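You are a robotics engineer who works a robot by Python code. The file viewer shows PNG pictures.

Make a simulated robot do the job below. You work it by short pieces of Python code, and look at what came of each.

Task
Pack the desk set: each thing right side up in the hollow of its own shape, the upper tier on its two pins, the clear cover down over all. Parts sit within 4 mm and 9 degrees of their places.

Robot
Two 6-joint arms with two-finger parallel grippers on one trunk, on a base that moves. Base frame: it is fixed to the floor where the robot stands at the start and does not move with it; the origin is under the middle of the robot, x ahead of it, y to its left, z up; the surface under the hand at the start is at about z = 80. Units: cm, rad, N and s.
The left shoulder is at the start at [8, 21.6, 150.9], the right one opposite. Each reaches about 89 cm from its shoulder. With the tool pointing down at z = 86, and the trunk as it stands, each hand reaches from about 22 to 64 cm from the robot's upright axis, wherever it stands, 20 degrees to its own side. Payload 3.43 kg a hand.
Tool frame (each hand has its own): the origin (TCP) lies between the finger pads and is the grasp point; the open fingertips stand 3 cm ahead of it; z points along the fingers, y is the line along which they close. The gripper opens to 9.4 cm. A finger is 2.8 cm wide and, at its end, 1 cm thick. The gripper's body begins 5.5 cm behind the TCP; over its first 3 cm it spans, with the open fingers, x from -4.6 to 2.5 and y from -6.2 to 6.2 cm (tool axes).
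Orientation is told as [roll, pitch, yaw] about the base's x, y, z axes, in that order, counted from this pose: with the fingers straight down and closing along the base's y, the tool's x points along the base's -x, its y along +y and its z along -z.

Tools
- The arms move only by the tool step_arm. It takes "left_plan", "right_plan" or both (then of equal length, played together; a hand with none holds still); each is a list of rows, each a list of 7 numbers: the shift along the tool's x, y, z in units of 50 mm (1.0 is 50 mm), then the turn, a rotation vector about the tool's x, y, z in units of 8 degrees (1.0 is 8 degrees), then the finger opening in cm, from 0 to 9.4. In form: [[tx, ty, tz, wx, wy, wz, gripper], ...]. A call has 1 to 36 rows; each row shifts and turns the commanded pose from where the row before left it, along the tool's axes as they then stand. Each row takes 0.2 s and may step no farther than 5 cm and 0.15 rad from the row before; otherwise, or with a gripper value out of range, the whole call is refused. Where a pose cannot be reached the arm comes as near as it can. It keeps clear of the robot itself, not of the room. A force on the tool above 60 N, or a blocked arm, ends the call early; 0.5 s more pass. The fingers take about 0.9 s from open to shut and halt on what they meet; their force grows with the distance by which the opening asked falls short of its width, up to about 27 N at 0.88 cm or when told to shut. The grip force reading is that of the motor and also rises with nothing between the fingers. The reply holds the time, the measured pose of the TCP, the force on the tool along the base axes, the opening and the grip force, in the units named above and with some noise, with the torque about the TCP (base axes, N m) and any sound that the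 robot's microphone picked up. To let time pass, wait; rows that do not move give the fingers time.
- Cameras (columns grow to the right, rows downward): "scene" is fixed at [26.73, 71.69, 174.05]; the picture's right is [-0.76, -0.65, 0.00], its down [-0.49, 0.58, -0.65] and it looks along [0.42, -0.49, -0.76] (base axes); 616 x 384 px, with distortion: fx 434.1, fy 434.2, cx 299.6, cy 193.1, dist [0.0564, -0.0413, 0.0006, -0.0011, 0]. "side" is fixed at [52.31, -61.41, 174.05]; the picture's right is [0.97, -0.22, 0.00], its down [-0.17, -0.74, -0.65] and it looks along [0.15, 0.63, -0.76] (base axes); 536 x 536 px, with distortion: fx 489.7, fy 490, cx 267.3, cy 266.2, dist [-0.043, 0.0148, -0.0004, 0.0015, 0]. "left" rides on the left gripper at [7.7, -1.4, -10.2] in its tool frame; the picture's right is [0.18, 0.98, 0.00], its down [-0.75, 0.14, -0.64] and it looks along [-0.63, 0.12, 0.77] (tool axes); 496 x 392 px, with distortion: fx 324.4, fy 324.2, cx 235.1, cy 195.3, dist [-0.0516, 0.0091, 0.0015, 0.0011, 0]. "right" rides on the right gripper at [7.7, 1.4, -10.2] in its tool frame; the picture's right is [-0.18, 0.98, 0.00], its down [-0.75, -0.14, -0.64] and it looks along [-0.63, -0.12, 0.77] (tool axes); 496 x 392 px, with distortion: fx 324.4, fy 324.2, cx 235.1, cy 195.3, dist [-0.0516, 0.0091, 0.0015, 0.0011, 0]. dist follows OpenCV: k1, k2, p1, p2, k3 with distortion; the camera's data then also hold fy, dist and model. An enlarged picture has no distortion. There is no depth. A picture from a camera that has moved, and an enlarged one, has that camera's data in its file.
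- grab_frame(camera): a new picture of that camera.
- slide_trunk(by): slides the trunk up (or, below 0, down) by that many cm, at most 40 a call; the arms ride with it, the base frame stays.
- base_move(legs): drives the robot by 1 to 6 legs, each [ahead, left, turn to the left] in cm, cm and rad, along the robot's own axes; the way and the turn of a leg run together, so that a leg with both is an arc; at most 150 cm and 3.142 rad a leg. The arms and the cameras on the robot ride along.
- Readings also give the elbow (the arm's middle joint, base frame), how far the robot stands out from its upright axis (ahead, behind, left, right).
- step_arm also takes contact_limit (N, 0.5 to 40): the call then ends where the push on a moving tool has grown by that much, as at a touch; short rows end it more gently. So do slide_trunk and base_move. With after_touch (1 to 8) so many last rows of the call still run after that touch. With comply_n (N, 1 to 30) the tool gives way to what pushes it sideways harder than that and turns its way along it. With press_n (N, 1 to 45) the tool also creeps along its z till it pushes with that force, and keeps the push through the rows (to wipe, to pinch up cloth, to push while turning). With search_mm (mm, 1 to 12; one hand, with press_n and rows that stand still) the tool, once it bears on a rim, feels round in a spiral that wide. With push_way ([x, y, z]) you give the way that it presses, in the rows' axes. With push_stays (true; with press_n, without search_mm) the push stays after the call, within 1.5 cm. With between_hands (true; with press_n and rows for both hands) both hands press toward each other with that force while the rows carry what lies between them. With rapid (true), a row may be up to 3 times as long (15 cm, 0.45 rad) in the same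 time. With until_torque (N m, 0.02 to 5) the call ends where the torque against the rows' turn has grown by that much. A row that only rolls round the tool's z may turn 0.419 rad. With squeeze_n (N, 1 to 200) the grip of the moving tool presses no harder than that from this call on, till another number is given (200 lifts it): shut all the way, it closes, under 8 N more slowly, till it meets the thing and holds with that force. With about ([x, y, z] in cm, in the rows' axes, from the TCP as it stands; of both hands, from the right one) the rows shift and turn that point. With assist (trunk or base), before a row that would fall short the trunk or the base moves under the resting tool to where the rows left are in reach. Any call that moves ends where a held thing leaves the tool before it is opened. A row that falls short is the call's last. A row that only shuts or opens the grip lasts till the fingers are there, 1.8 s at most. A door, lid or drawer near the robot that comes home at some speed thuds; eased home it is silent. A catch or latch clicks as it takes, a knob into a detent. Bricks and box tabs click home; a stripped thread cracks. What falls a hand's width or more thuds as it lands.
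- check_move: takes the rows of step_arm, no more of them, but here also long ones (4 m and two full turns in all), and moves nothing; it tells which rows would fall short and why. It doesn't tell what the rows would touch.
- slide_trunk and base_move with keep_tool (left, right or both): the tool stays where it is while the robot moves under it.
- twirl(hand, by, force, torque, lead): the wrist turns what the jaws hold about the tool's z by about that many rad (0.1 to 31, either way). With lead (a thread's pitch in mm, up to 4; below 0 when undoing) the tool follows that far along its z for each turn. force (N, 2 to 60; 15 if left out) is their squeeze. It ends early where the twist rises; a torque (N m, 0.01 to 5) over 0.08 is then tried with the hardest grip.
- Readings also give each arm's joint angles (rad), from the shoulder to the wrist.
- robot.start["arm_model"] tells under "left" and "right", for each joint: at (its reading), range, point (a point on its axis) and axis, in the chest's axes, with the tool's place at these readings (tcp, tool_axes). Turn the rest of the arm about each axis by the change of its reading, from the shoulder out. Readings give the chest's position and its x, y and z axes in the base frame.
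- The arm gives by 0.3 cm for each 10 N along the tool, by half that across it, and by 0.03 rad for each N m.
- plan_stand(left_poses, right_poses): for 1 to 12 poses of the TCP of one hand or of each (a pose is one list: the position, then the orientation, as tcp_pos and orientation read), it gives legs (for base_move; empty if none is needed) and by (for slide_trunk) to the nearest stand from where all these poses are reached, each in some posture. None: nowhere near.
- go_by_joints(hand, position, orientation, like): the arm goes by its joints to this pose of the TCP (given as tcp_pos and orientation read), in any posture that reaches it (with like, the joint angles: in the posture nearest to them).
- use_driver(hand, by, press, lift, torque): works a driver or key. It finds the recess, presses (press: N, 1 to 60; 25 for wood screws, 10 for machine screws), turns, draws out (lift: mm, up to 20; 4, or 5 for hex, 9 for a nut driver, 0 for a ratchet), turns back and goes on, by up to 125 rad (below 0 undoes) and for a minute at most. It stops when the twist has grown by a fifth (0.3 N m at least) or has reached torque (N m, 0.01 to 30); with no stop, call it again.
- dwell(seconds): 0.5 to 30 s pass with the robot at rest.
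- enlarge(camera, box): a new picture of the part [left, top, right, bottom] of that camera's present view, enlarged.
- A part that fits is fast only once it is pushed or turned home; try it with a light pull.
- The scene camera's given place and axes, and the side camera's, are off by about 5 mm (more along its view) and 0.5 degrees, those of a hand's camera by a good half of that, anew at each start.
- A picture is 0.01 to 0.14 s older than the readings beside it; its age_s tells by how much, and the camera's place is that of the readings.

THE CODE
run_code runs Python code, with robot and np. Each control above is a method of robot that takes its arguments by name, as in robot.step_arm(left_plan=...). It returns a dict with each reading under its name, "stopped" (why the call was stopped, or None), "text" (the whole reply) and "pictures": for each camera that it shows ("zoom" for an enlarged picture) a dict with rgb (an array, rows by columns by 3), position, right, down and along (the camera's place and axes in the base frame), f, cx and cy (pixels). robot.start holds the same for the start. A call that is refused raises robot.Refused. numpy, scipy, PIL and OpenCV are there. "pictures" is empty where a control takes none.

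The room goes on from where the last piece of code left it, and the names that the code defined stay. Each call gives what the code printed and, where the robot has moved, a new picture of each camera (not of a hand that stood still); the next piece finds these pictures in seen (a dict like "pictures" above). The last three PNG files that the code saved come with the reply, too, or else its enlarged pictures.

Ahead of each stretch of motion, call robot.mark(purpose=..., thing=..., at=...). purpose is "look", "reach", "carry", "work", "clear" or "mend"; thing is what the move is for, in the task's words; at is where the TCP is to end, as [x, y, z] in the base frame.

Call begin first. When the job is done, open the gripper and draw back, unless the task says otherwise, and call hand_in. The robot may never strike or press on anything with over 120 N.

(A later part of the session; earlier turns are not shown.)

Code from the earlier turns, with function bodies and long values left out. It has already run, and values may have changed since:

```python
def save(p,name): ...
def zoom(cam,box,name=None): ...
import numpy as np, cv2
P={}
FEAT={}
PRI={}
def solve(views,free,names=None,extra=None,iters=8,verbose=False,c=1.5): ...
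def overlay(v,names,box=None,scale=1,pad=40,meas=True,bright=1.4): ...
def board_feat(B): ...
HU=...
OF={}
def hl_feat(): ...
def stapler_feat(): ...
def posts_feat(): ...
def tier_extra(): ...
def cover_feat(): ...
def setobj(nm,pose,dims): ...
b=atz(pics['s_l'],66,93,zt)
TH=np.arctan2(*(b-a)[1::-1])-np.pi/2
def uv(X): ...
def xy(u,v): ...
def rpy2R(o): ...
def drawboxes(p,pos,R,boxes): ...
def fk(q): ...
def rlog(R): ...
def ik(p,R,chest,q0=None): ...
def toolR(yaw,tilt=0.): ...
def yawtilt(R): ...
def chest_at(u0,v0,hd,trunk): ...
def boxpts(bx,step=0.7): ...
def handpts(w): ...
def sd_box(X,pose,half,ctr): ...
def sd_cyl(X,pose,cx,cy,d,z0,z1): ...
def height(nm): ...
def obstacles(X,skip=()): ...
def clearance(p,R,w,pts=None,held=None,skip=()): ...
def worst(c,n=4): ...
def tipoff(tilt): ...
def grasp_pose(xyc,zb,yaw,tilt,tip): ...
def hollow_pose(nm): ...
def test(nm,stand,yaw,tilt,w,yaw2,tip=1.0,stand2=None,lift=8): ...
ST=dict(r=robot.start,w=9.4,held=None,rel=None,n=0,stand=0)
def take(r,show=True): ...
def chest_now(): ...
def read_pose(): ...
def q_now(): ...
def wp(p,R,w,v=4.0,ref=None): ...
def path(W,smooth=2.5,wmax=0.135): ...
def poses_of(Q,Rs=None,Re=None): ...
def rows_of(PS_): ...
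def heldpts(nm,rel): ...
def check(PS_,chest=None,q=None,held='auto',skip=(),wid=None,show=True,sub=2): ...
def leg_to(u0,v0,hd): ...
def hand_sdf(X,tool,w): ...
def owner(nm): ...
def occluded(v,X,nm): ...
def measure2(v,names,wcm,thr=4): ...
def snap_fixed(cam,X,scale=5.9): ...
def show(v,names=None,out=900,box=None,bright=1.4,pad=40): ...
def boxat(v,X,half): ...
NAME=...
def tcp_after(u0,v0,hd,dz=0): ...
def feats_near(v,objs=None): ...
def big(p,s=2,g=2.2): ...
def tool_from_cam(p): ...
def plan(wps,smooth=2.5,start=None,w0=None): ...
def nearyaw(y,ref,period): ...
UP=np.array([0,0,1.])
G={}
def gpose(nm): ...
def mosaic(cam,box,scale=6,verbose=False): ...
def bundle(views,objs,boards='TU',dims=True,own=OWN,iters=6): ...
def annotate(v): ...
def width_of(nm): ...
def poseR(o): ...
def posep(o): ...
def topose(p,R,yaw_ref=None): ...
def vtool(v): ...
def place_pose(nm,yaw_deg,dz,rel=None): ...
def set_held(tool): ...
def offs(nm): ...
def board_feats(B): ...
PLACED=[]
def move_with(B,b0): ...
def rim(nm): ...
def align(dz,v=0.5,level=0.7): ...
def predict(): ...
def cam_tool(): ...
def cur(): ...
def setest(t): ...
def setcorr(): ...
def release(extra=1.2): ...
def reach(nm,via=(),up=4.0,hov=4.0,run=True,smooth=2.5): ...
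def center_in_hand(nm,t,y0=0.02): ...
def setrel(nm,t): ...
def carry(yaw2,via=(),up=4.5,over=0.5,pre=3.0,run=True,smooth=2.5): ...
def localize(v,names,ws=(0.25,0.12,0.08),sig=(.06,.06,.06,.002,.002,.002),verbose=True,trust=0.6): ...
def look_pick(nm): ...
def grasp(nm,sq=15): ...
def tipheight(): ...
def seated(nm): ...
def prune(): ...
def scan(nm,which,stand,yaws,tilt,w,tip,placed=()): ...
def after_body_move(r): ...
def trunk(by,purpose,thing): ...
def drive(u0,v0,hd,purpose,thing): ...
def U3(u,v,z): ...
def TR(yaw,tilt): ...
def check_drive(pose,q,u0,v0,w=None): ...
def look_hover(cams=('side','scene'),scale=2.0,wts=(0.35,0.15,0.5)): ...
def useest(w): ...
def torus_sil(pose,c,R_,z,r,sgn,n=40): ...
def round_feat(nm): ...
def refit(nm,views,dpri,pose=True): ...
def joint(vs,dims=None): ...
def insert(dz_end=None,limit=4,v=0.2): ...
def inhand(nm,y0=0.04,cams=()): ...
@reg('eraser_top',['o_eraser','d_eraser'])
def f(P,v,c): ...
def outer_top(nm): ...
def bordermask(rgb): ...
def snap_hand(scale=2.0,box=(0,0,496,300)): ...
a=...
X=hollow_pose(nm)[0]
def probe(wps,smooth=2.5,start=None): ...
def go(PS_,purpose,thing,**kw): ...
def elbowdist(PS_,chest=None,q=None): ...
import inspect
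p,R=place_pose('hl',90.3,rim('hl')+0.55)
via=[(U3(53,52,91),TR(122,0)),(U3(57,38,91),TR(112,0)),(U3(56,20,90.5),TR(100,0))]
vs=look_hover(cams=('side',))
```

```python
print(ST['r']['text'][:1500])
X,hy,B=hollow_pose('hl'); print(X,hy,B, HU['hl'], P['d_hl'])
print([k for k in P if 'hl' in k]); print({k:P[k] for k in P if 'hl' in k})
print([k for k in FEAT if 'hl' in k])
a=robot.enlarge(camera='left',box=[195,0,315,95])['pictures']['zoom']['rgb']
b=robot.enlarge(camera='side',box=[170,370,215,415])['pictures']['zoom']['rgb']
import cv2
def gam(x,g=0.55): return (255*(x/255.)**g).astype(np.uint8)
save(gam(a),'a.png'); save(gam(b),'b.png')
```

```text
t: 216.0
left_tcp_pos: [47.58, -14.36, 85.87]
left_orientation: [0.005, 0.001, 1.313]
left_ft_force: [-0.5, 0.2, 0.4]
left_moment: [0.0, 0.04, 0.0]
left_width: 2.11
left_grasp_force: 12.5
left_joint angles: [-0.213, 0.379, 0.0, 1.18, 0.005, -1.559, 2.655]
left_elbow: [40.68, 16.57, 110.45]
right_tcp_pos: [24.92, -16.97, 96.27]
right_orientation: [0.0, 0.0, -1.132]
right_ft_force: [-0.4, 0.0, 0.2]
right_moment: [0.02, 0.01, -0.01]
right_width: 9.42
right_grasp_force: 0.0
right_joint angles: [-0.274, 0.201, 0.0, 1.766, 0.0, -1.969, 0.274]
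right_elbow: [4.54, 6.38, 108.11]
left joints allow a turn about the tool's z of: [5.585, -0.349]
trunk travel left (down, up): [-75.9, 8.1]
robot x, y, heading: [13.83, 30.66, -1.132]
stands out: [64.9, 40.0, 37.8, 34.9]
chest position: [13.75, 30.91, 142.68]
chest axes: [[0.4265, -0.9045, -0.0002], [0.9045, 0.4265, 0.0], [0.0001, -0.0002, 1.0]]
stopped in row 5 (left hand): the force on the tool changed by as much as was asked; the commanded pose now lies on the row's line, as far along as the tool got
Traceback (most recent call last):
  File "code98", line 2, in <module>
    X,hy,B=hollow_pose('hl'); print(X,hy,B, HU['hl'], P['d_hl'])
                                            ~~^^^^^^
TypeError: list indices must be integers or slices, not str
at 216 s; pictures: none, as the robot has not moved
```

```python
print({k:P[k] for k in P if 'hl' in k}); print([k for k in FEAT if 'hl' in k], OF['hl'])
a=robot.enlarge(camera='left',box=[195,0,315,95])['pictures']['zoom']['rgb']
b=robot.enlarge(camera='side',box=[165,370,215,420])['pictures']['zoom']['rgb']
c=robot.enlarge(camera='left',box=[180,165,300,260])['pictures']['zoom']['rgb']
def gam(x,g=0.55): return (255*(x/255.)**g).astype(np.uint8)
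save(gam(a),'a.png'); save(gam(b),'b.png'); save(gam(c),'c.png')
print({k:(P[k]) for k in P if k.startswith('h_') or k.startswith('d_')})
```

```text
{'h_hl': array([-6.4  ,  0.   ,  2.372,  8.972]), 'o_hl': array([ 47.453, -14.587,  -1.822,  82.053,  -0.004,   0.001]), 'd_hl': array([8.772, 2.175, 1.79 , 0.423])}
['h_hl', 'h_hl_fl', 'hl_sil'] ['hl_sil']
{'h_clips': array([6.4  , 8.5  , 3.367, 4.573]), 'h_pad': array([-6.4  , -0.   ,  4.567,  7.171]), 'h_notes': array([-0.   , -8.5  ,  4.962,  4.971]), 'h_stamp': array([ 6.4  , -8.5  ,  2.366,  3.174]), 'h_ptape': array([-6.4  ,  8.5  ,  3.656]), 'h_ytape': array([0.   , 8.5  , 5.356]), 'h_fluid': array([ 0.   , -0.   ,  2.758]), 'h_pins': array([ 6.4  , -0.   ,  4.651]), 'h_ink': array([-6.4  , -8.5  ,  3.951]), 'h_tack': array([6.4  , 8.5  , 4.066, 4.063]), 'h_staples': array([6.4  , 0.   , 2.766, 5.169]), 'h_flags': array([ 6.4  , -8.5  ,  3.566,  5.971]), 'h_eraser': array([ 0.   , -8.5  ,  1.971,  4.173]), 'h_hl': array([-6.4  ,  0.   ,  2.372,  8.972]), 'h_stapler': array([-6.4  , -8.5  ,  2.572,  6.573]), 'h_glue': array([-6.4  ,  8.5  ,  3.356]), 'h_rings': array([-0.   ,  8.5  ,  3.065]), 'd_clips': array([4.379, 3.163, 2.761]), 'd_pad': array([6.966, 4.374, 2.157]), 'd_notes': array([4.774, 4.788, 3.969]), 'd_flags': array([5.772, 3.376, 1.784]), 'd_eraser': array([3.967, 1.777, 1.765]), 'd_tack': array([3.87 , 3.898, 1.76 ]), 'd_staples': array([4.965, 2.59 , 1.743]), 'd_rings': array([2.847, 2.179, 2.841, 1.633]), 'd_pins': array([4.429, 2.974, 4.474, 2.262]), 'd_glue': array([3.167, 3.982, 3.184, 2.949]), 'd_ptape': array([3.497, 1.784, 1.8  , 1.78 ]), 'd_ytape': array([5.19 , 1.892, 2.677, 1.863]), 'd_fluid': array([2.6  , 5.018, 1.773, 3.274]), 'd_ink': array([3.749, 4.514, 2.256, 3.17 ]), 'd_stamp': array([2.979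, 2.176, 2.17 ]), 'd_hl': array([8.772, 2.175, 1.79 , 0.423]), 'd_stapler': array([6.372, 2.38 , 2.635, 0.5  , 6.317, 2.162, 1.012, 0.071, 0.181, 0.333]), 'd_cover': array([30.643, 21.623, 10.716,  7.969,  1.577,  2.671,  0.264])}
at 216 s; pictures: a.png, b.png, c.png
```

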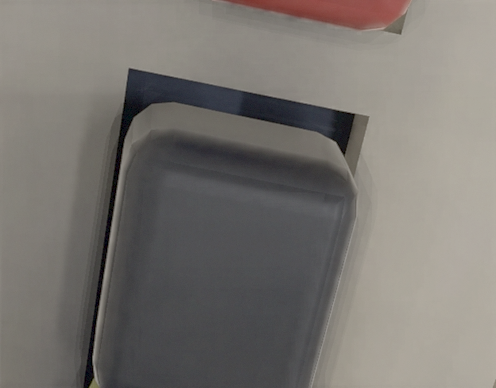

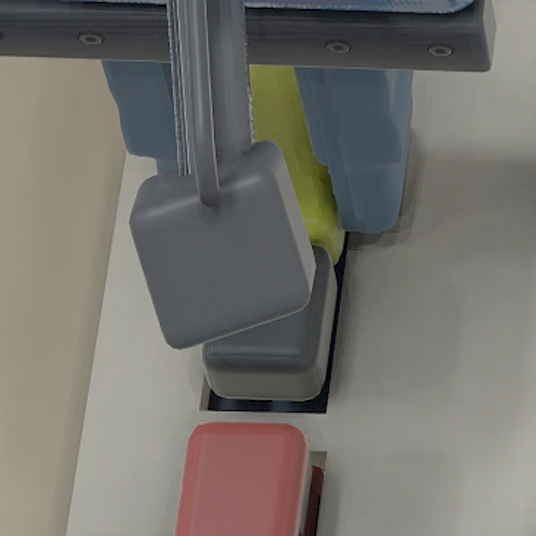

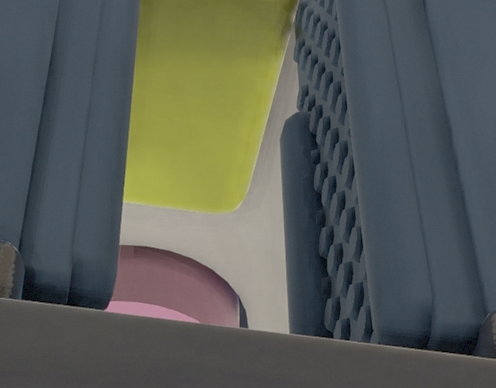

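```python
vs=look_hover(cams=('side',)); joint(vs)
v=vs[0]; print(v.keys()); 
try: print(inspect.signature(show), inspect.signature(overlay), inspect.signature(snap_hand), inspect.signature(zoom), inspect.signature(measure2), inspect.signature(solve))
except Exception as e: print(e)
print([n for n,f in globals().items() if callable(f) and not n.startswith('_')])
```

```text
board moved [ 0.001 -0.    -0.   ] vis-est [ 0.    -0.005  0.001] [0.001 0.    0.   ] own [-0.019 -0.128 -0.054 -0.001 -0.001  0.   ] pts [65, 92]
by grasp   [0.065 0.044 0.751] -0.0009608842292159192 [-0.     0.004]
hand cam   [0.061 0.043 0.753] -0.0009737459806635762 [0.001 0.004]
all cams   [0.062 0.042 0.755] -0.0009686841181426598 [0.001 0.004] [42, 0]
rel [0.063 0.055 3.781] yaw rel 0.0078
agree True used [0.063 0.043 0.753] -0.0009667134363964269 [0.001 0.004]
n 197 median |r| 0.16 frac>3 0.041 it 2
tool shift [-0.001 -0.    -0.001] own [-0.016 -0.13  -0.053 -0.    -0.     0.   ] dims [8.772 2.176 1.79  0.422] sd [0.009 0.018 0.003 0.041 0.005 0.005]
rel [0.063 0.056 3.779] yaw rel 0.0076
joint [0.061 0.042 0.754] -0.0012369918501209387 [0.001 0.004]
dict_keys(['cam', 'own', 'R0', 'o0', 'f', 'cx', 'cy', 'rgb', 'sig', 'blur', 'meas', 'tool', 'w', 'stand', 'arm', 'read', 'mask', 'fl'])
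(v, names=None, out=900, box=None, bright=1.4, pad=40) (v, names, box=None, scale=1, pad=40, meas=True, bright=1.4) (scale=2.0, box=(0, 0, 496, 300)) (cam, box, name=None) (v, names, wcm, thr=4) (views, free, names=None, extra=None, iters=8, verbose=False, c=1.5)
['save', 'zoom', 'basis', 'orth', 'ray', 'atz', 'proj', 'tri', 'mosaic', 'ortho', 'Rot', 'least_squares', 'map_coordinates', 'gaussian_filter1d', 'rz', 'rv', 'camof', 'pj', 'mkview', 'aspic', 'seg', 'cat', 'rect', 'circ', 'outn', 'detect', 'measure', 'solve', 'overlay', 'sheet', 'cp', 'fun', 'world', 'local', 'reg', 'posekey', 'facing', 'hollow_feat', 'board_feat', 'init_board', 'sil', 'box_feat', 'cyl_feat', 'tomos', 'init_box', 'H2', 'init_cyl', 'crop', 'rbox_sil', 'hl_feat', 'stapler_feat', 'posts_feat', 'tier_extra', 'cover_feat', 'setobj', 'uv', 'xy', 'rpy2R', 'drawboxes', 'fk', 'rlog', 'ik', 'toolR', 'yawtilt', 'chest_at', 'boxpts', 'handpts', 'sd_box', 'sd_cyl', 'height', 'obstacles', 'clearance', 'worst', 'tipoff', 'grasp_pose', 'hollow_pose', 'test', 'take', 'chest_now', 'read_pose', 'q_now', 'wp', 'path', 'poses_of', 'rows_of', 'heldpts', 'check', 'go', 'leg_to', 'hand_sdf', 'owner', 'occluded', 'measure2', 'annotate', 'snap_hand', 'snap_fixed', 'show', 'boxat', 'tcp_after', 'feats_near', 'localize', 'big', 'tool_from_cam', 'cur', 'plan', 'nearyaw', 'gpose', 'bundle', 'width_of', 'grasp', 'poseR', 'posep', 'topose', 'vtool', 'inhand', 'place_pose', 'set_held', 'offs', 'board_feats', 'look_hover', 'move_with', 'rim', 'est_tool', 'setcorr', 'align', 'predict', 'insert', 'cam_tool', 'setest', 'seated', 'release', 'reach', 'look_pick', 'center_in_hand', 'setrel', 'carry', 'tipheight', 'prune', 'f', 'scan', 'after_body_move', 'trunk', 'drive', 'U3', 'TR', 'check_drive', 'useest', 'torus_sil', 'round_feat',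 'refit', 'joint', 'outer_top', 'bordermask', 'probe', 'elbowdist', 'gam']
at 216 s; pictures: b.png, c.png, a.png
```

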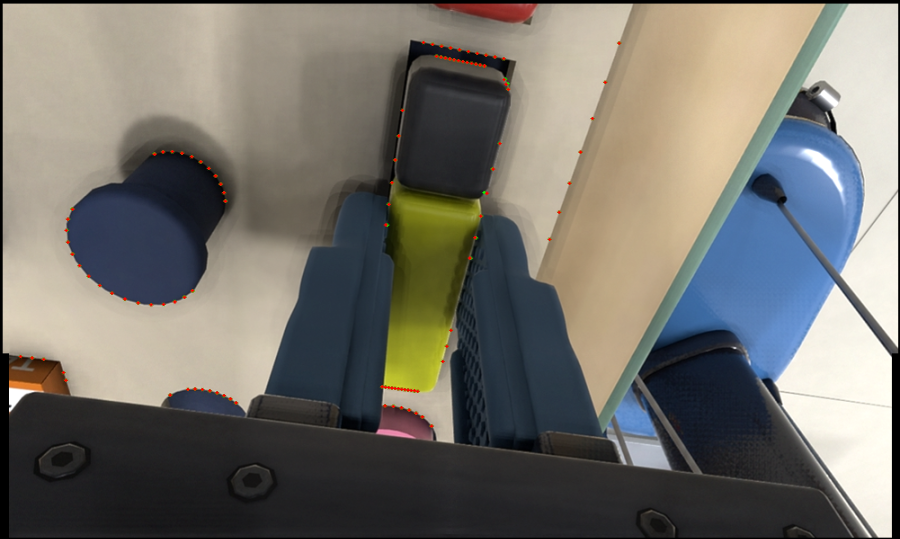

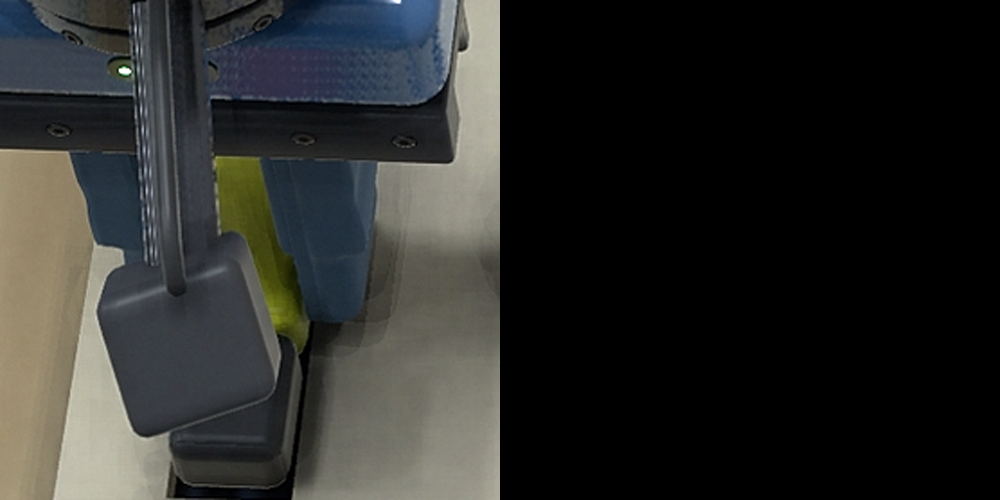

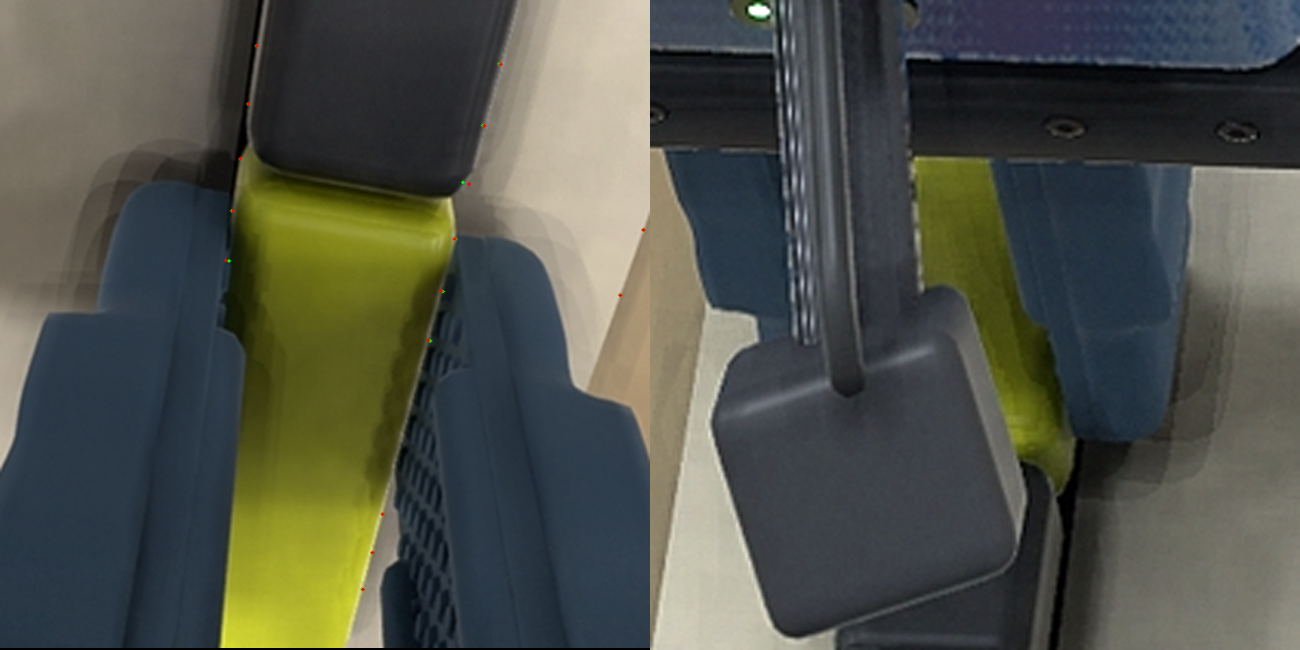

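```python
nm='hl'; t=cur(); set_held(t); y=np.degrees(yawtilt(t[1])[0]-TH); Rb=poseR(P['U'])
def tgt(dz,da=0,db=0):
    p,R=place_pose(nm,y,dz); return p+(R-t[1])@ST['rel'][0]+Rb@np.array([da,db,0]),t[1]
dz_end=max(0.02,rim(nm)-tipheight()+0.04); print(dz_end)
PP=plan([(*tgt(0.84,-0.005,-0.025),0,0.15),(*tgt(0.8,-0.005,-0.025),0,0.1),(*tgt(dz_end,-0.005,-0.025),0,0.2)],smooth=0.5,start=t)
print(np.array(rows_of(PP))[:,:3]*5)
r=go(PP,'carry',NAME[nm],contact_limit=4); predict(); print(seated('hl'))
```

```text
0.058582389168108505
[[ 0.053  0.051 -0.066]
 [ 0.015  0.015  0.084]
 [-0.    -0.001  0.182]
 [-0.    -0.001  0.182]
 [-0.    -0.001  0.182]
 [-0.    -0.     0.132]]
t 217.4 STOPPED stopped in row 5 (left hand): the force on the tool changed by as much as was asked; the commanded pose now lies on the row's line, as far along as the tool got F [-1.0, 0.4, 0.1] M [0.03, -0.01, 0.01] w 2.11 grip 12.9 chest z 142.68 q [-0.216  0.379  1.178  0.002 -1.562  2.658]
  > stopped in row 5 (left hand): the force on the tool changed by as much as was asked; the commanded pose now lies on the row's line, as far along as the tool got
   cam-est [-0.05  0.15  0.71] [ 0.003 -0.003 -0.002]  read-est [0.11 0.23 0.64]
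   (estimate reset to the readings)
   now off [-0.017  0.18   0.731] yaw -0.0032 tilt [-0.001  0.   ] over rim -0.06
by grasp [0.011 0.072 0.744] -0.0022 [-0.001 -0.001]
hand cam [0.013 0.074 0.779] -0.0009 [ 0.    -0.005]
False
at 217 s; pictures: scene, side, a.png
```

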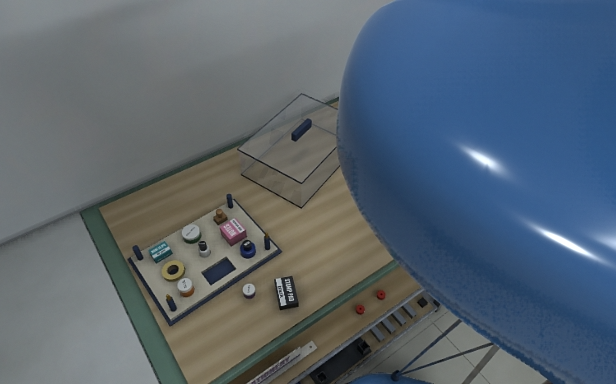

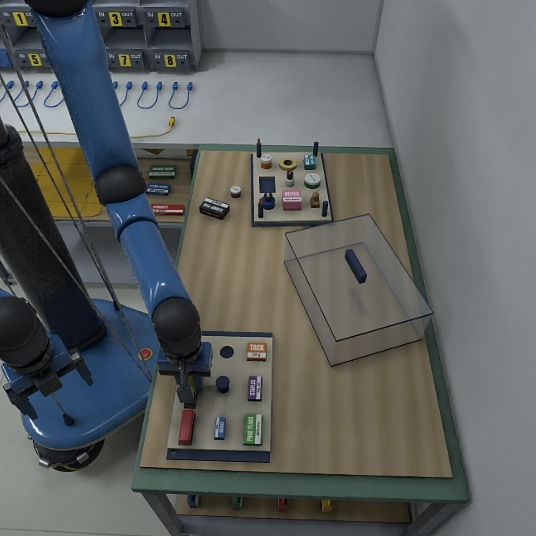

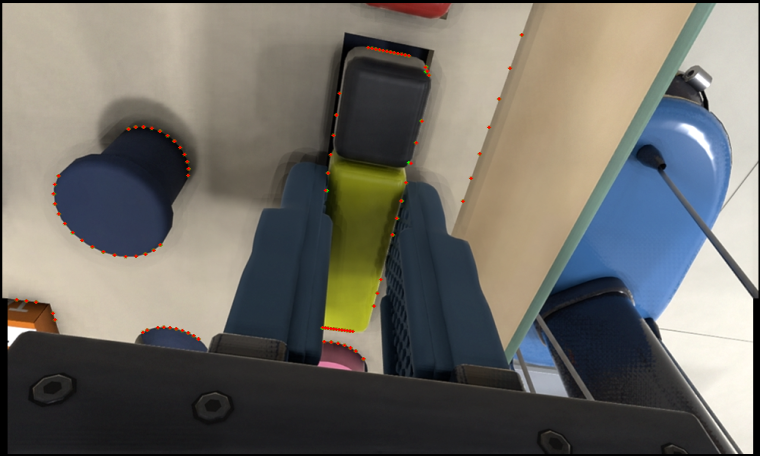

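```python
t=cur(); set_held(t); print(offs('hl'))
robot.mark(purpose='mend',thing=NAME['hl'],at=[round(float(x),2) for x in tgt(0.86,0,-0.05)[0]])
PP=plan([(*tgt(0.86,0.0,-0.05),0,0.15)],smooth=0.5,start=t); print(np.array(rows_of(PP))[:,:3]*5)
r=go(PP,'mend',NAME[nm]); predict(); vs=look_hover(cams=('side',)); joint(vs)
```

```text
(array([0.011, 0.072, 0.744]), np.float64(-0.0022467910912562505), array([-0.001, -0.001]))
[[ 0.061  0.005 -0.058]
 [ 0.061  0.005 -0.058]]
t 218.3 ok F [-0.9, -0.3, -0.2] M [0.03, -0.02, 0.01] w 2.11 grip 13.2 chest z 142.68 q [-0.218  0.38   1.183  0.003 -1.567  2.66 ]
   cam-est [-0.13 -0.    0.11] [-0.003  0.001 -0.002]  read-est [-0.01  0.32  0.1 ]
   now off [-0.   -0.05  0.86] yaw -0.0022 tilt [-0.001 -0.001] over rim 0.07
board moved [-0.     0.005 -0.   ] vis-est [-0.048  0.019  0.131] [-0.001  0.001 -0.   ] own [-0.088  0.013 -0.001  0.002 -0.001  0.002] pts [70, 91]
by grasp   [-0.052 -0.054  0.991] -0.002143420655015049 [-0.     0.001]
hand cam   [-0.05  -0.046  1.009] -0.0007646730969999016 [-0.    -0.008]
all cams   [-0.049 -0.057  1.034] -0.0006809865225403389 [ 0.001 -0.003] [44, 0]
rel [0.063 0.054 3.754] yaw rel 0.0085
agree True used [-0.05  -0.054  1.015] -0.0012053914550751443 [ 0.    -0.003]
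n 203 median |r| 0.19 frac>3 0.025 it 4
tool shift [-0.001  0.002  0.   ] own [-0.083  0.02  -0.     0.001 -0.001  0.002] dims [8.772 2.175 1.79  0.422] sd [0.009 0.018 0.003 0.041 0.005 0.005]
rel [0.067 0.053 3.733] yaw rel 0.0092
joint [-0.048 -0.058  1.037] -0.000748953446052969 [ 0.    -0.003]
at 218 s; pictures: scene, side, b.png, c.png, a.png
```

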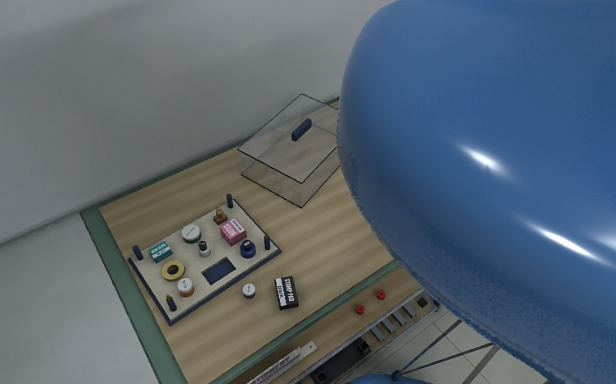

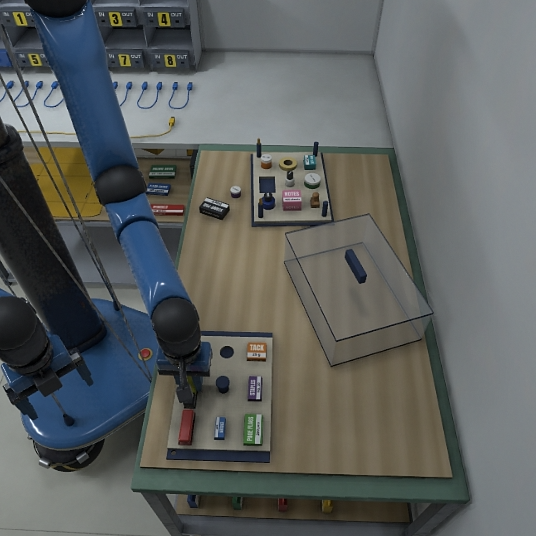

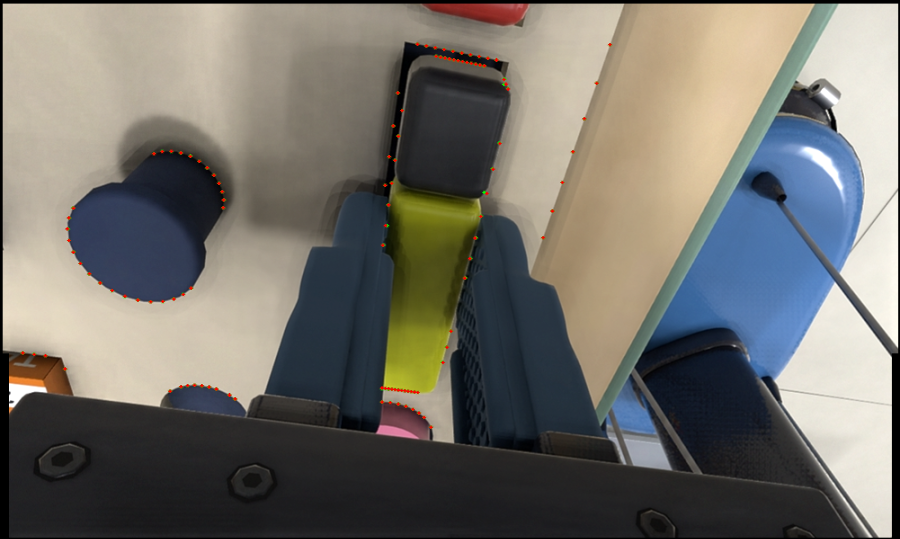

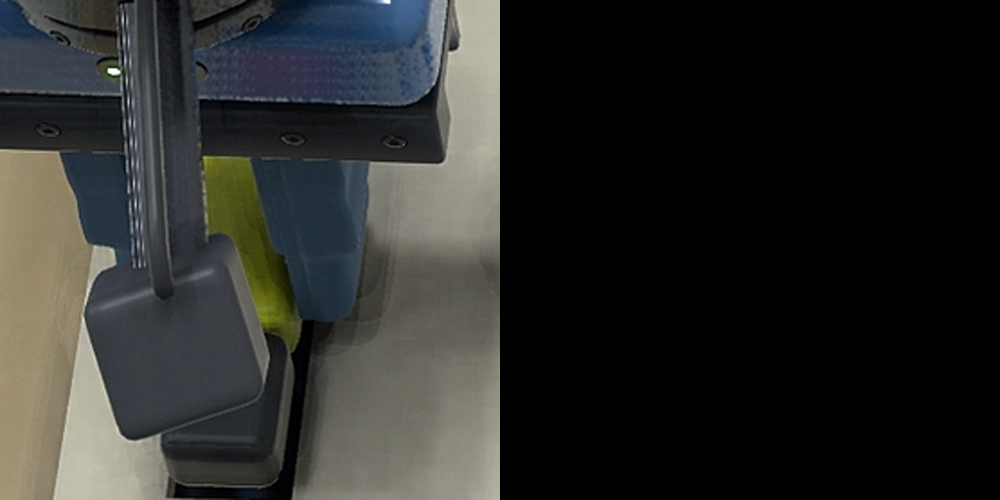

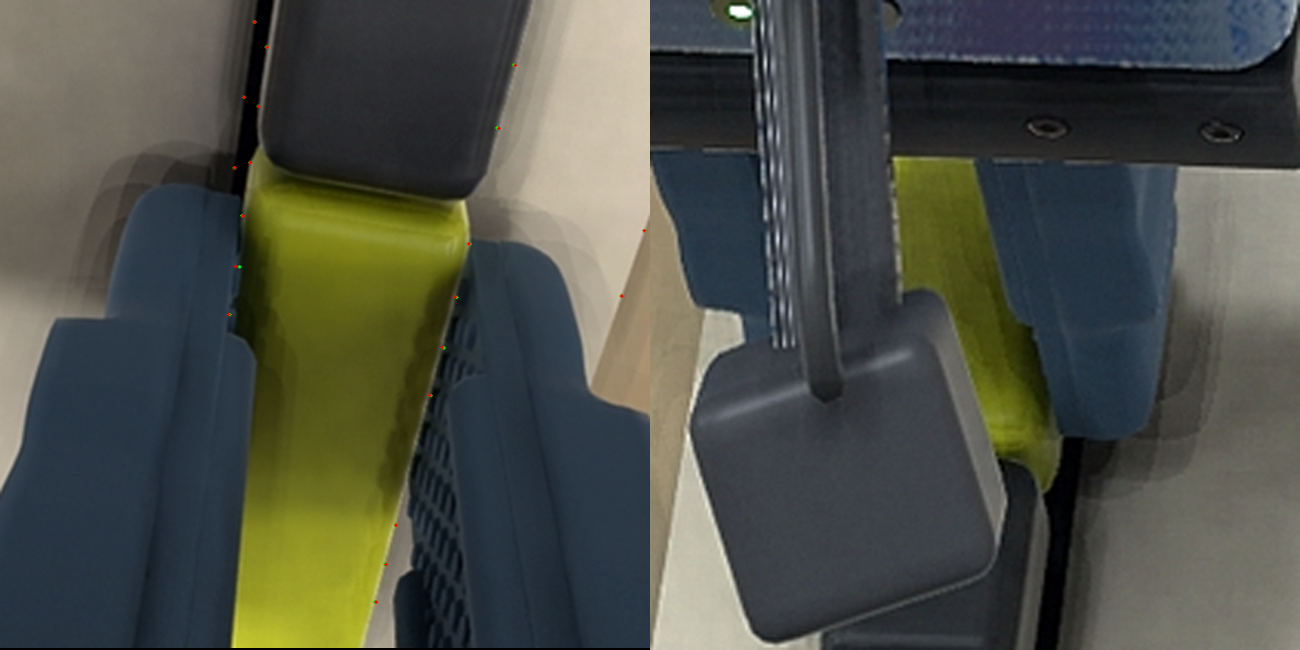

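```python
t=cur(); set_held(t); d=offs('hl')[0]
PP=plan([(*tgt(0.06,-0.04,-0.075),0,0.2)],smooth=0.5,start=t); print(np.array(rows_of(PP))[:,:3]*5)
r=go(PP,'carry',NAME[nm],contact_limit=4); predict(); print(seated('hl'))
```

```text
[[ 0.002 -0.001  0.13 ]
 [ 0.003 -0.002  0.18 ]
 [ 0.003 -0.002  0.18 ]
 [ 0.003 -0.002  0.18 ]
 [ 0.003 -0.002  0.18 ]
 [ 0.002 -0.001  0.13 ]]
t 219.8 ok F [1.7, -0.8, 2.7] M [-0.12, -0.01, 0.04] w 2.11 grip 13.1 chest z 142.69 q [-0.216  0.382  1.15   0.003 -1.532  2.658]
   cam-est [0.01 0.08 0.11] [-0.003 -0.001 -0.   ]  read-est [-0.01  0.18  0.11]
   now off [-0.04  -0.075  0.06 ] yaw -0.0007 tilt [ 0.    -0.003] over rim -0.73
by grasp [ 0.021 -0.046  0.107] -0.0011 [-0.001 -0.   ]
hand cam [ 0.023 -0.058  0.115] 0.0004 [ 0.002 -0.   ]
True
at 220 s; pictures: scene, left, side, a.png
```

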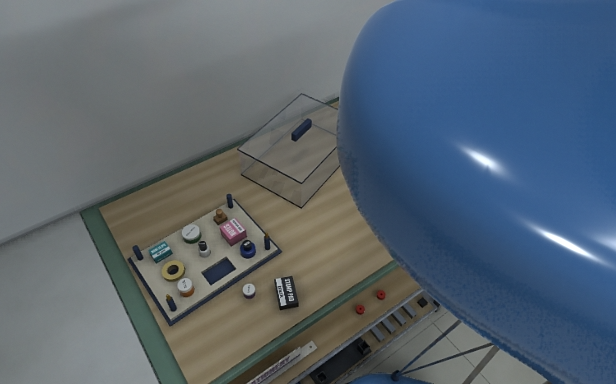

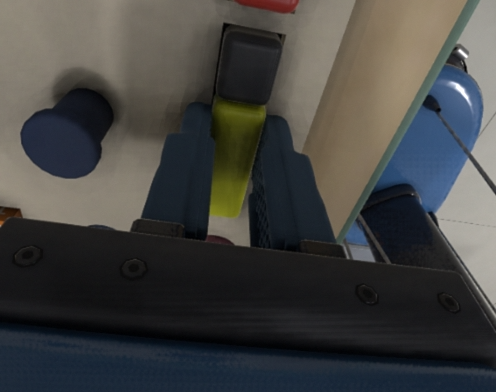

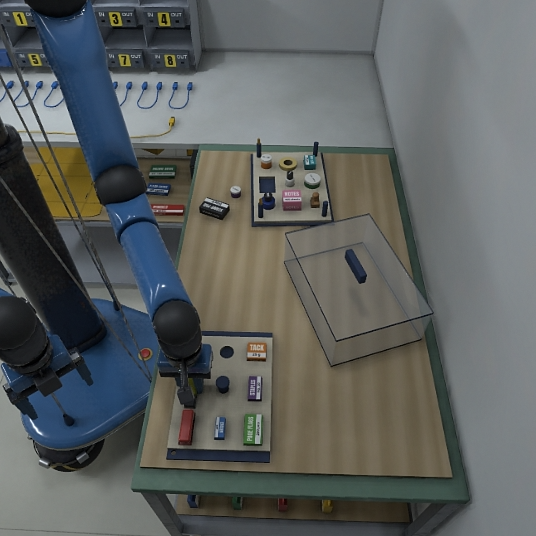

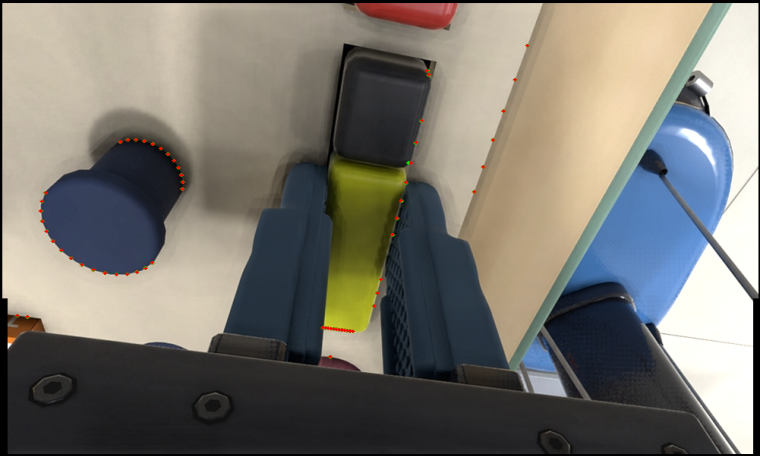

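```python
def ikt(tag,p,R,stand,q=None):
    ch=chest_at(*stand); q,e,m,pts=ik(p,R,ch,q); print('%-22s'%tag,q.round(2),'e %.2f m %.2f@%d elbow %.1f'%(e,m.min(),m.argmin(),np.linalg.norm((pts[2]-ch[0])[:2]))); return q
for v0,tr in ((26,-8),(26,0),(28,0),(30,0)):
    st=(5.3,v0,-50,tr); print(st)
    ikt('pad pick 67',U3(48.8,51,84.9),TR(67,0),st); ikt('pad pick -23',U3(48.8,51,84.9),TR(-23,0),st)
    ikt('pad lift',U3(52,54,90.5),TR(50,0),st)
    ikt('pad place',U3(62.8,61.1,85.4),TR(3.6,0),st)
    ikt('rings pick',U3(54,57.9,84.8),TR(0,0),st); ikt('rings place',U3(56,6.6,85.2),TR(0,0),st)
    ikt('tier pick',U3(56,-1.9,85.3),TR(0,0),st); ikt('tier mid',U3(56,30,93),TR(0,0),st); ikt('tier mid hi',U3(58,45,95),TR(0,0),st); ikt('tier hover',U3(69.2,61.5,94.5),TR(3.6,0),st)
    ikt('cover pick',U3(83.2,22.4,94.8),TR(109.6,0),st); ikt('cover pick',U3(83.2,22.4,94.8),TR(-70.4,0),st); ikt('cover mid',U3(76,42,106.5),TR(100,0),st); ikt('cover hover',U3(69.2,61.5,106.5),TR(93.6,0),st);  ikt('cover hover',U3(69.2,61.5,106.5),TR(-86.4,0),st)
```

```text
(5.3, 26, -50, -8)
pad pick 67            [ 1.54 -0.21  1.86 -0.   -1.65  0.5 ] e 0.00 m 0.33@0 elbow 19.1
pad pick -23           [ 1.54 -0.21  1.86 -0.   -1.65 -1.07] e 0.00 m 0.33@0 elbow 19.2
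pad lift               [ 1.55 -0.09  1.92 -0.   -1.83  0.19] e 0.00 m 0.18@4 elbow 23.5
pad place              [ 1.52  0.27  1.32 -0.   -1.59 -0.59] e 0.00 m 0.34@0 elbow 35.9
rings pick             [ 1.6   0.02  1.63 -0.   -1.64 -0.73] e 0.00 m 0.27@0 elbow 27.1
rings place            [ 0.12  0.11  1.52  0.   -1.64  0.75] e 0.00 m 0.37@4 elbow 27.5
tier pick              [-0.01  0.3   1.28  0.   -1.58  0.89] e 0.00 m 0.43@4 elbow 30.8
tier mid               [ 0.74 -0.15  2.06 -0.   -1.91  0.13] e 0.00 m 0.10@4 elbow 21.3
tier mid hi            [ 1.22 -0.04  2.01 -0.   -1.97 -0.35] e 0.00 m 0.03@4 elbow 25.4
tier hover             [ 1.45  0.44  1.35 -0.   -1.79 -0.52] e 0.00 m 0.21@4 elbow 41.5
cover pick             [ 0.67  0.67  0.97 -0.   -1.64  2.11] e 0.00 m 0.37@4 elbow 46.7
cover pick             [ 0.67  0.67  0.97 -0.   -1.64 -1.03] e 0.00 m 0.37@4 elbow 46.7
cover mid              [ 1.04  0.51  1.63 -0.   -2.14  1.58] e 0.00 m -0.13@4 elbow 43.8
cover hover            [ 1.45  0.53  1.59 -0.   -2.12  1.05] e 0.00 m -0.12@4 elbow 44.3
cover hover            [ 1.45  0.53  1.59 -0.   -2.12 -2.09] e 0.00 m -0.12@4 elbow 44.3
(5.3, 26, -50, 0)
pad pick 67            [ 1.54 -0.18  1.58 -0.   -1.4   0.5 ] e 0.00 m 0.33@0 elbow 20.4
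pad pick -23           [ 1.54 -0.18  1.58 -0.   -1.4  -1.07] e 0.00 m 0.33@0 elbow 20.4
pad lift               [ 1.55 -0.09  1.67 -0.   -1.58  0.19] e 0.00 m 0.31@0 elbow 23.4
pad place              [ 1.52  0.34  0.97 -0.   -1.3  -0.59] e 0.00 m 0.34@0 elbow 38.0
rings pick             [ 1.6   0.06  1.33 -0.   -1.38 -0.73] e 0.00 m 0.27@0 elbow 28.4
rings place            [ 0.12  0.16  1.21  0.   -1.37  0.75] e 0.00 m 0.64@4 elbow 28.5
tier pick              [-0.01  0.37  0.91  0.   -1.28  0.89] e 0.00 m 0.73@4 elbow 32.5
tier mid               [ 0.74 -0.17  1.83 -0.   -1.66  0.13] e 0.00 m 0.35@4 elbow 20.7
tier mid hi            [ 1.22 -0.07  1.79 -0.   -1.72 -0.35] e 0.00 m 0.29@4 elbow 24.1
tier hover             [ 1.45  0.44  1.09 -0.   -1.54 -0.52] e 0.00 m 0.41@0 elbow 41.6
cover pick             [ 0.67  0.76  0.54 -0.   -1.31  2.11] e 0.00 m 0.51@2 elbow 48.8
cover pick             [ 0.67  0.76  0.54 -0.   -1.31 -1.03] e 0.00 m 0.51@2 elbow 48.9
cover mid              [ 1.04  0.44  1.49 -0.   -1.92  1.58] e 0.00 m 0.08@4 elbow 41.5
cover hover            [ 1.45  0.46  1.45 -0.   -1.91  1.05] e 0.00 m 0.10@4 elbow 42.1
cover hover            [ 1.45  0.46  1.45 -0.   -1.91 -2.09] e 0.00 m 0.10@4 elbow 42.1
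(5.3, 28, -50, 0)
pad pick 67            [ 1.48 -0.21  1.61 -0.   -1.39  0.56] e 0.00 m 0.39@0 elbow 19.2
pad pick -23           [ 1.48 -0.21  1.6  -0.   -1.39 -1.01] e 0.00 m 0.39@0 elbow 19.2
pad lift               [ 1.5  -0.12  1.7  -0.   -1.58  0.24] e 0.00 m 0.36@0 elbow 22.2
pad place              [ 1.49  0.29  1.03 -0.   -1.33 -0.55] e 0.00 m 0.38@0 elbow 36.7
rings pick             [ 1.56  0.02  1.37 -0.   -1.39 -0.69] e 0.00 m 0.31@0 elbow 27.2
rings place            [ 0.09  0.2   1.15  0.   -1.36  0.79] e 0.00 m 0.65@4 elbow 29.3
tier pick              [-0.04  0.44  0.8   0.   -1.24  0.91] e 0.00 m 0.77@4 elbow 33.8
tier mid               [ 0.68 -0.17  1.82 -0.   -1.66  0.2 ] e 0.00 m 0.35@4 elbow 21.0
tier mid hi            [ 1.16 -0.09  1.81 -0.   -1.72 -0.29] e 0.00 m 0.29@4 elbow 23.4
tier hover             [ 1.42  0.41  1.15 -0.   -1.56 -0.48] e 0.00 m 0.45@4 elbow 40.6
cover pick             [ 0.64  0.8   0.47 -0.   -1.27  2.15] e 0.00 m 0.43@2 elbow 49.5
cover pick             [ 0.64  0.8   0.47 -0.   -1.27 -1.  ] e 0.00 m 0.43@2 elbow 49.5
cover mid              [ 1.    0.43  1.5  -0.   -1.93  1.62] e 0.00 m 0.08@4 elbow 41.1
cover hover            [ 1.42  0.43  1.5  -0.   -1.93  1.09] e 0.00 m 0.08@4 elbow 41.2
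cover hover            [ 1.42  0.43  1.5  -0.   -1.93 -2.06] e 0.00 m 0.08@4 elbow 41.2
(5.3, 30, -50, 0)
pad pick 67            [ 1.42 -0.24  1.63 -0.   -1.39  0.62] e 0.00 m 0.45@0 elbow 18.1
pad pick -23           [ 1.42 -0.24  1.63 -0.   -1.39 -0.95] e 0.00 m 0.45@0 elbow 18.1
pad lift               [ 1.45 -0.15  1.73 -0.   -1.58  0.3 ] e 0.00 m 0.42@0 elbow 21.1
pad place              [ 1.45  0.25  1.09 -0.   -1.34 -0.51] e 0.00 m 0.42@0 elbow 35.5
rings pick             [ 1.51 -0.02  1.41 -0.   -1.39 -0.64] e 0.00 m 0.35@0 elbow 26.0
rings place            [ 0.05  0.25  1.09  0.   -1.34  0.82] e 0.00 m 0.67@4 elbow 30.2
tier pick              [-0.07  0.52  0.67  0.   -1.19  0.94] e 0.00 m 0.64@2 elbow 35.4
tier mid               [ 0.61 -0.15  1.81 -0.   -1.66  0.26] e 0.00 m 0.35@4 elbow 21.5
tier mid hi            [ 1.1  -0.1   1.82 -0.   -1.72 -0.23] e 0.00 m 0.29@4 elbow 22.9
tier hover             [ 1.38  0.37  1.2  -0.   -1.58 -0.45] e 0.00 m 0.43@4 elbow 39.5
cover pick             [ 0.61  0.87  0.33 -0.   -1.2   2.18] e 0.00 m 0.30@2 elbow 50.6
cover pick             [ 0.61  0.87  0.33 -0.   -1.2  -0.96] e 0.00 m 0.29@2 elbow 50.7
cover mid              [ 0.96  0.42  1.51 -0.   -1.93  1.66] e 0.00 m 0.08@4 elbow 40.9
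cover hover            [ 1.38  0.4   1.54 -0.   -1.94  1.12] e 0.00 m 0.06@4 elbow 40.4
cover hover            [ 1.38  0.4   1.54 -0.   -1.94 -2.02] e 0.00 m 0.06@4 elbow 40.4
at 220 s; pictures: none, as the robot has not moved
```

```python
t=cur(); w=ST['r']['left_width']+1.2
X,hy,B=hollow_pose('hl'); o=P['o_hl']; o[3]=X[2]; o[4:]=0
PP=[(*t,0),(*t,w)]+plan([(t[0]+UP*5.0,t[1],w,2.0)],smooth=2,start=t,w0=w)[1:]
PLACED.append('hl'); ST['held']=None; ST['rel']=None
check(PP); r=go(PP,'clear',NAME['hl'])
print(leg_to(5.3,26,-50))
```

```text
rows 6, ik err 0.00, joint margin 0.31 (j4,row 6), max dq/row 0.06 | fing:U 0.05@1, fing:hl 0.50@2, fing:table 1.23@1, fing:knob 1.78@2, fing:stapler 3.93@1, body:knob 5.50@1, fing:ptape 5.51@1
t 221.8 ok F [-0.3, -0.3, -0.8] M [0.02, 0.03, -0.01] w 3.36 grip 0.1 chest z 142.68 q [-0.215  0.377  1.316  0.007 -1.698  2.658]
   cam-est [-0.05 -0.04 -0.15] [0.005 0.007 0.004]  read-est [ 0.05  0.05 -0.01]
[5.566796085630476, -4.860746684538587, 0.0007024430807607285]
at 222 s; pictures: scene, left, side
```

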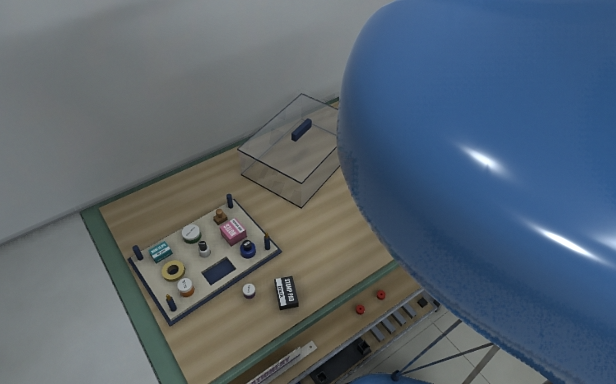

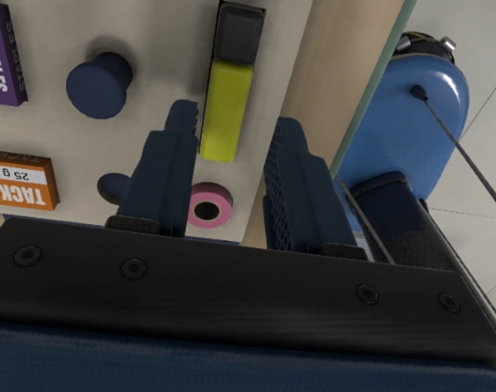

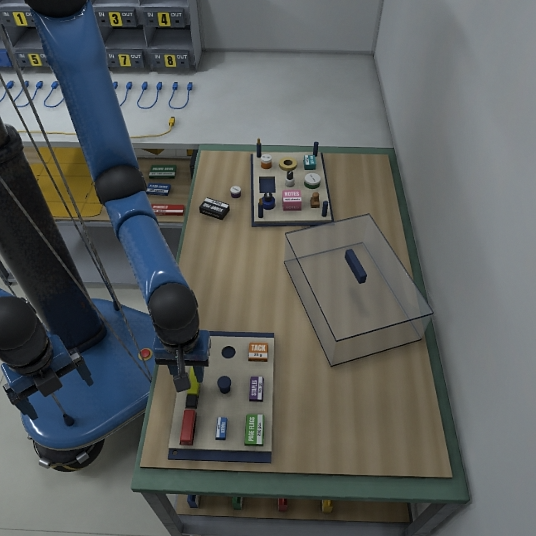

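```python
def relocate(B,cams=('side',),hand=True):
    bf=board_feats(B); b0=P[B].copy(); X=posep(P[B]); vs=[snap_fixed(c,X) for c in cams]
    if hand:
        v=snap_hand(); vs.append(v); PRI[v['own']]=(P[v['own']].copy(),np.array([.1,.1,.1,.003,.003,.003]))
    for w in (0.6,0.3,0.15,0.08):
        for u in vs: measure2(u,bf,max(w,0.12) if u['cam']!='left' else w)
        fr={B:[0,1,2]}
        if hand: fr[v['own']]=None
        b1=P[B].copy(); solve(vs,fr,names=bf); move_with(B,b1)
    print('board moved',(P[B]-b0)[:3],'pts',[sum(len(u['meas'][f][0]) for f in bf) for u in vs]); return vs
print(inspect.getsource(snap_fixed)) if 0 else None
vs=relocate('U'); save(show(vs[0],out=800),'a.png'); save(show(vs[-1],out=800),'b.png'); print(P[vs[-1]['own']])
```

```text
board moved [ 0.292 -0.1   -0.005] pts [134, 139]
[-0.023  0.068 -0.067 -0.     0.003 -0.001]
at 222 s; pictures: a.png, b.png
```

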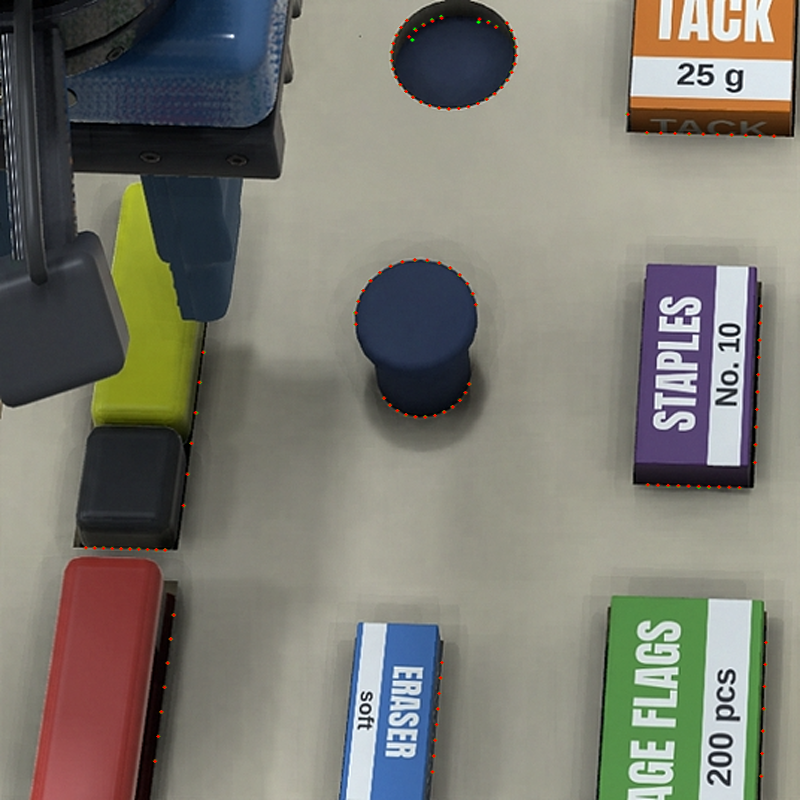

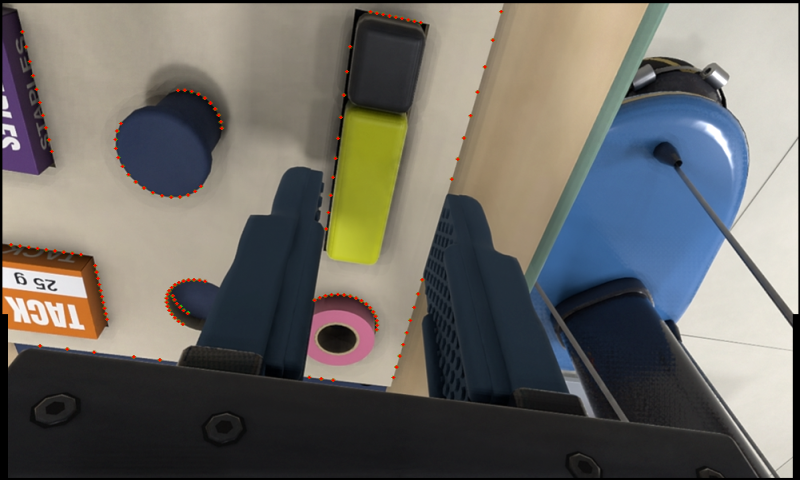

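```python
G['pad']=dict(yaw=67,tilt=0,tip=1.1,w=8.6)
t0=cur(); robot.mark(purpose='reach',thing=NAME['pad'],at=[round(float(x),1) for x in t0[0]])
t=after_body_move(robot.base_move(legs=[leg_to(5.3,26,-50)],keep_tool='left')); ST['stand']+=1; print(t[0]-t0[0],rlog(t[1]@t0[1].T)); setest(t)
print(ST['r']['left_joint angles'])
PP=reach('pad',via=[(U3(54,12,91.5),TR(85,0)),(U3(56,32,91.5),TR(76,0))],up=0,hov=4.0,run=False); print(elbowdist(PP)); print(robot.check_move(left_plan=rows_of(PP))['text'][:400])
```

```text
t 224.1 ok stand [ 5.36 26.2 ] -50.03 chest z 142.76 w 3.36 F [0.1, 1.3, 0.2]
[-0.005  0.249 -0.047] [0.005 0.007 0.001]
[-0.131, 0.19, 0.0, 1.581, 0.007, -1.778, 2.574]
rows 16, ik err 0.00, joint margin 0.14 (j4,row 6), max dq/row 0.19 | fing:knob 2.64@2, fing:pad 3.05@16, fing:hl 4.04@1, fing:ptape 4.39@3, fing:post 4.87@13, fing:U 5.01@1, fing:table 5.10@16
[27.2 26.7 26.  25.3 24.4 23.4 22.3 21.4 20.6 19.6 18.4 17.7 17.9 18.6 18.9 18.9]
left hand would fall short: row 11, 12, 13, 14, 15 (row 11: the arm would meet the robot's body; short by 0.9 cm and 0.0 rad; another posture of the arm reaches the last pose; with assist the robot looks for a place from which the rows are in reach)
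at 224 s; pictures: scene, right, side
```

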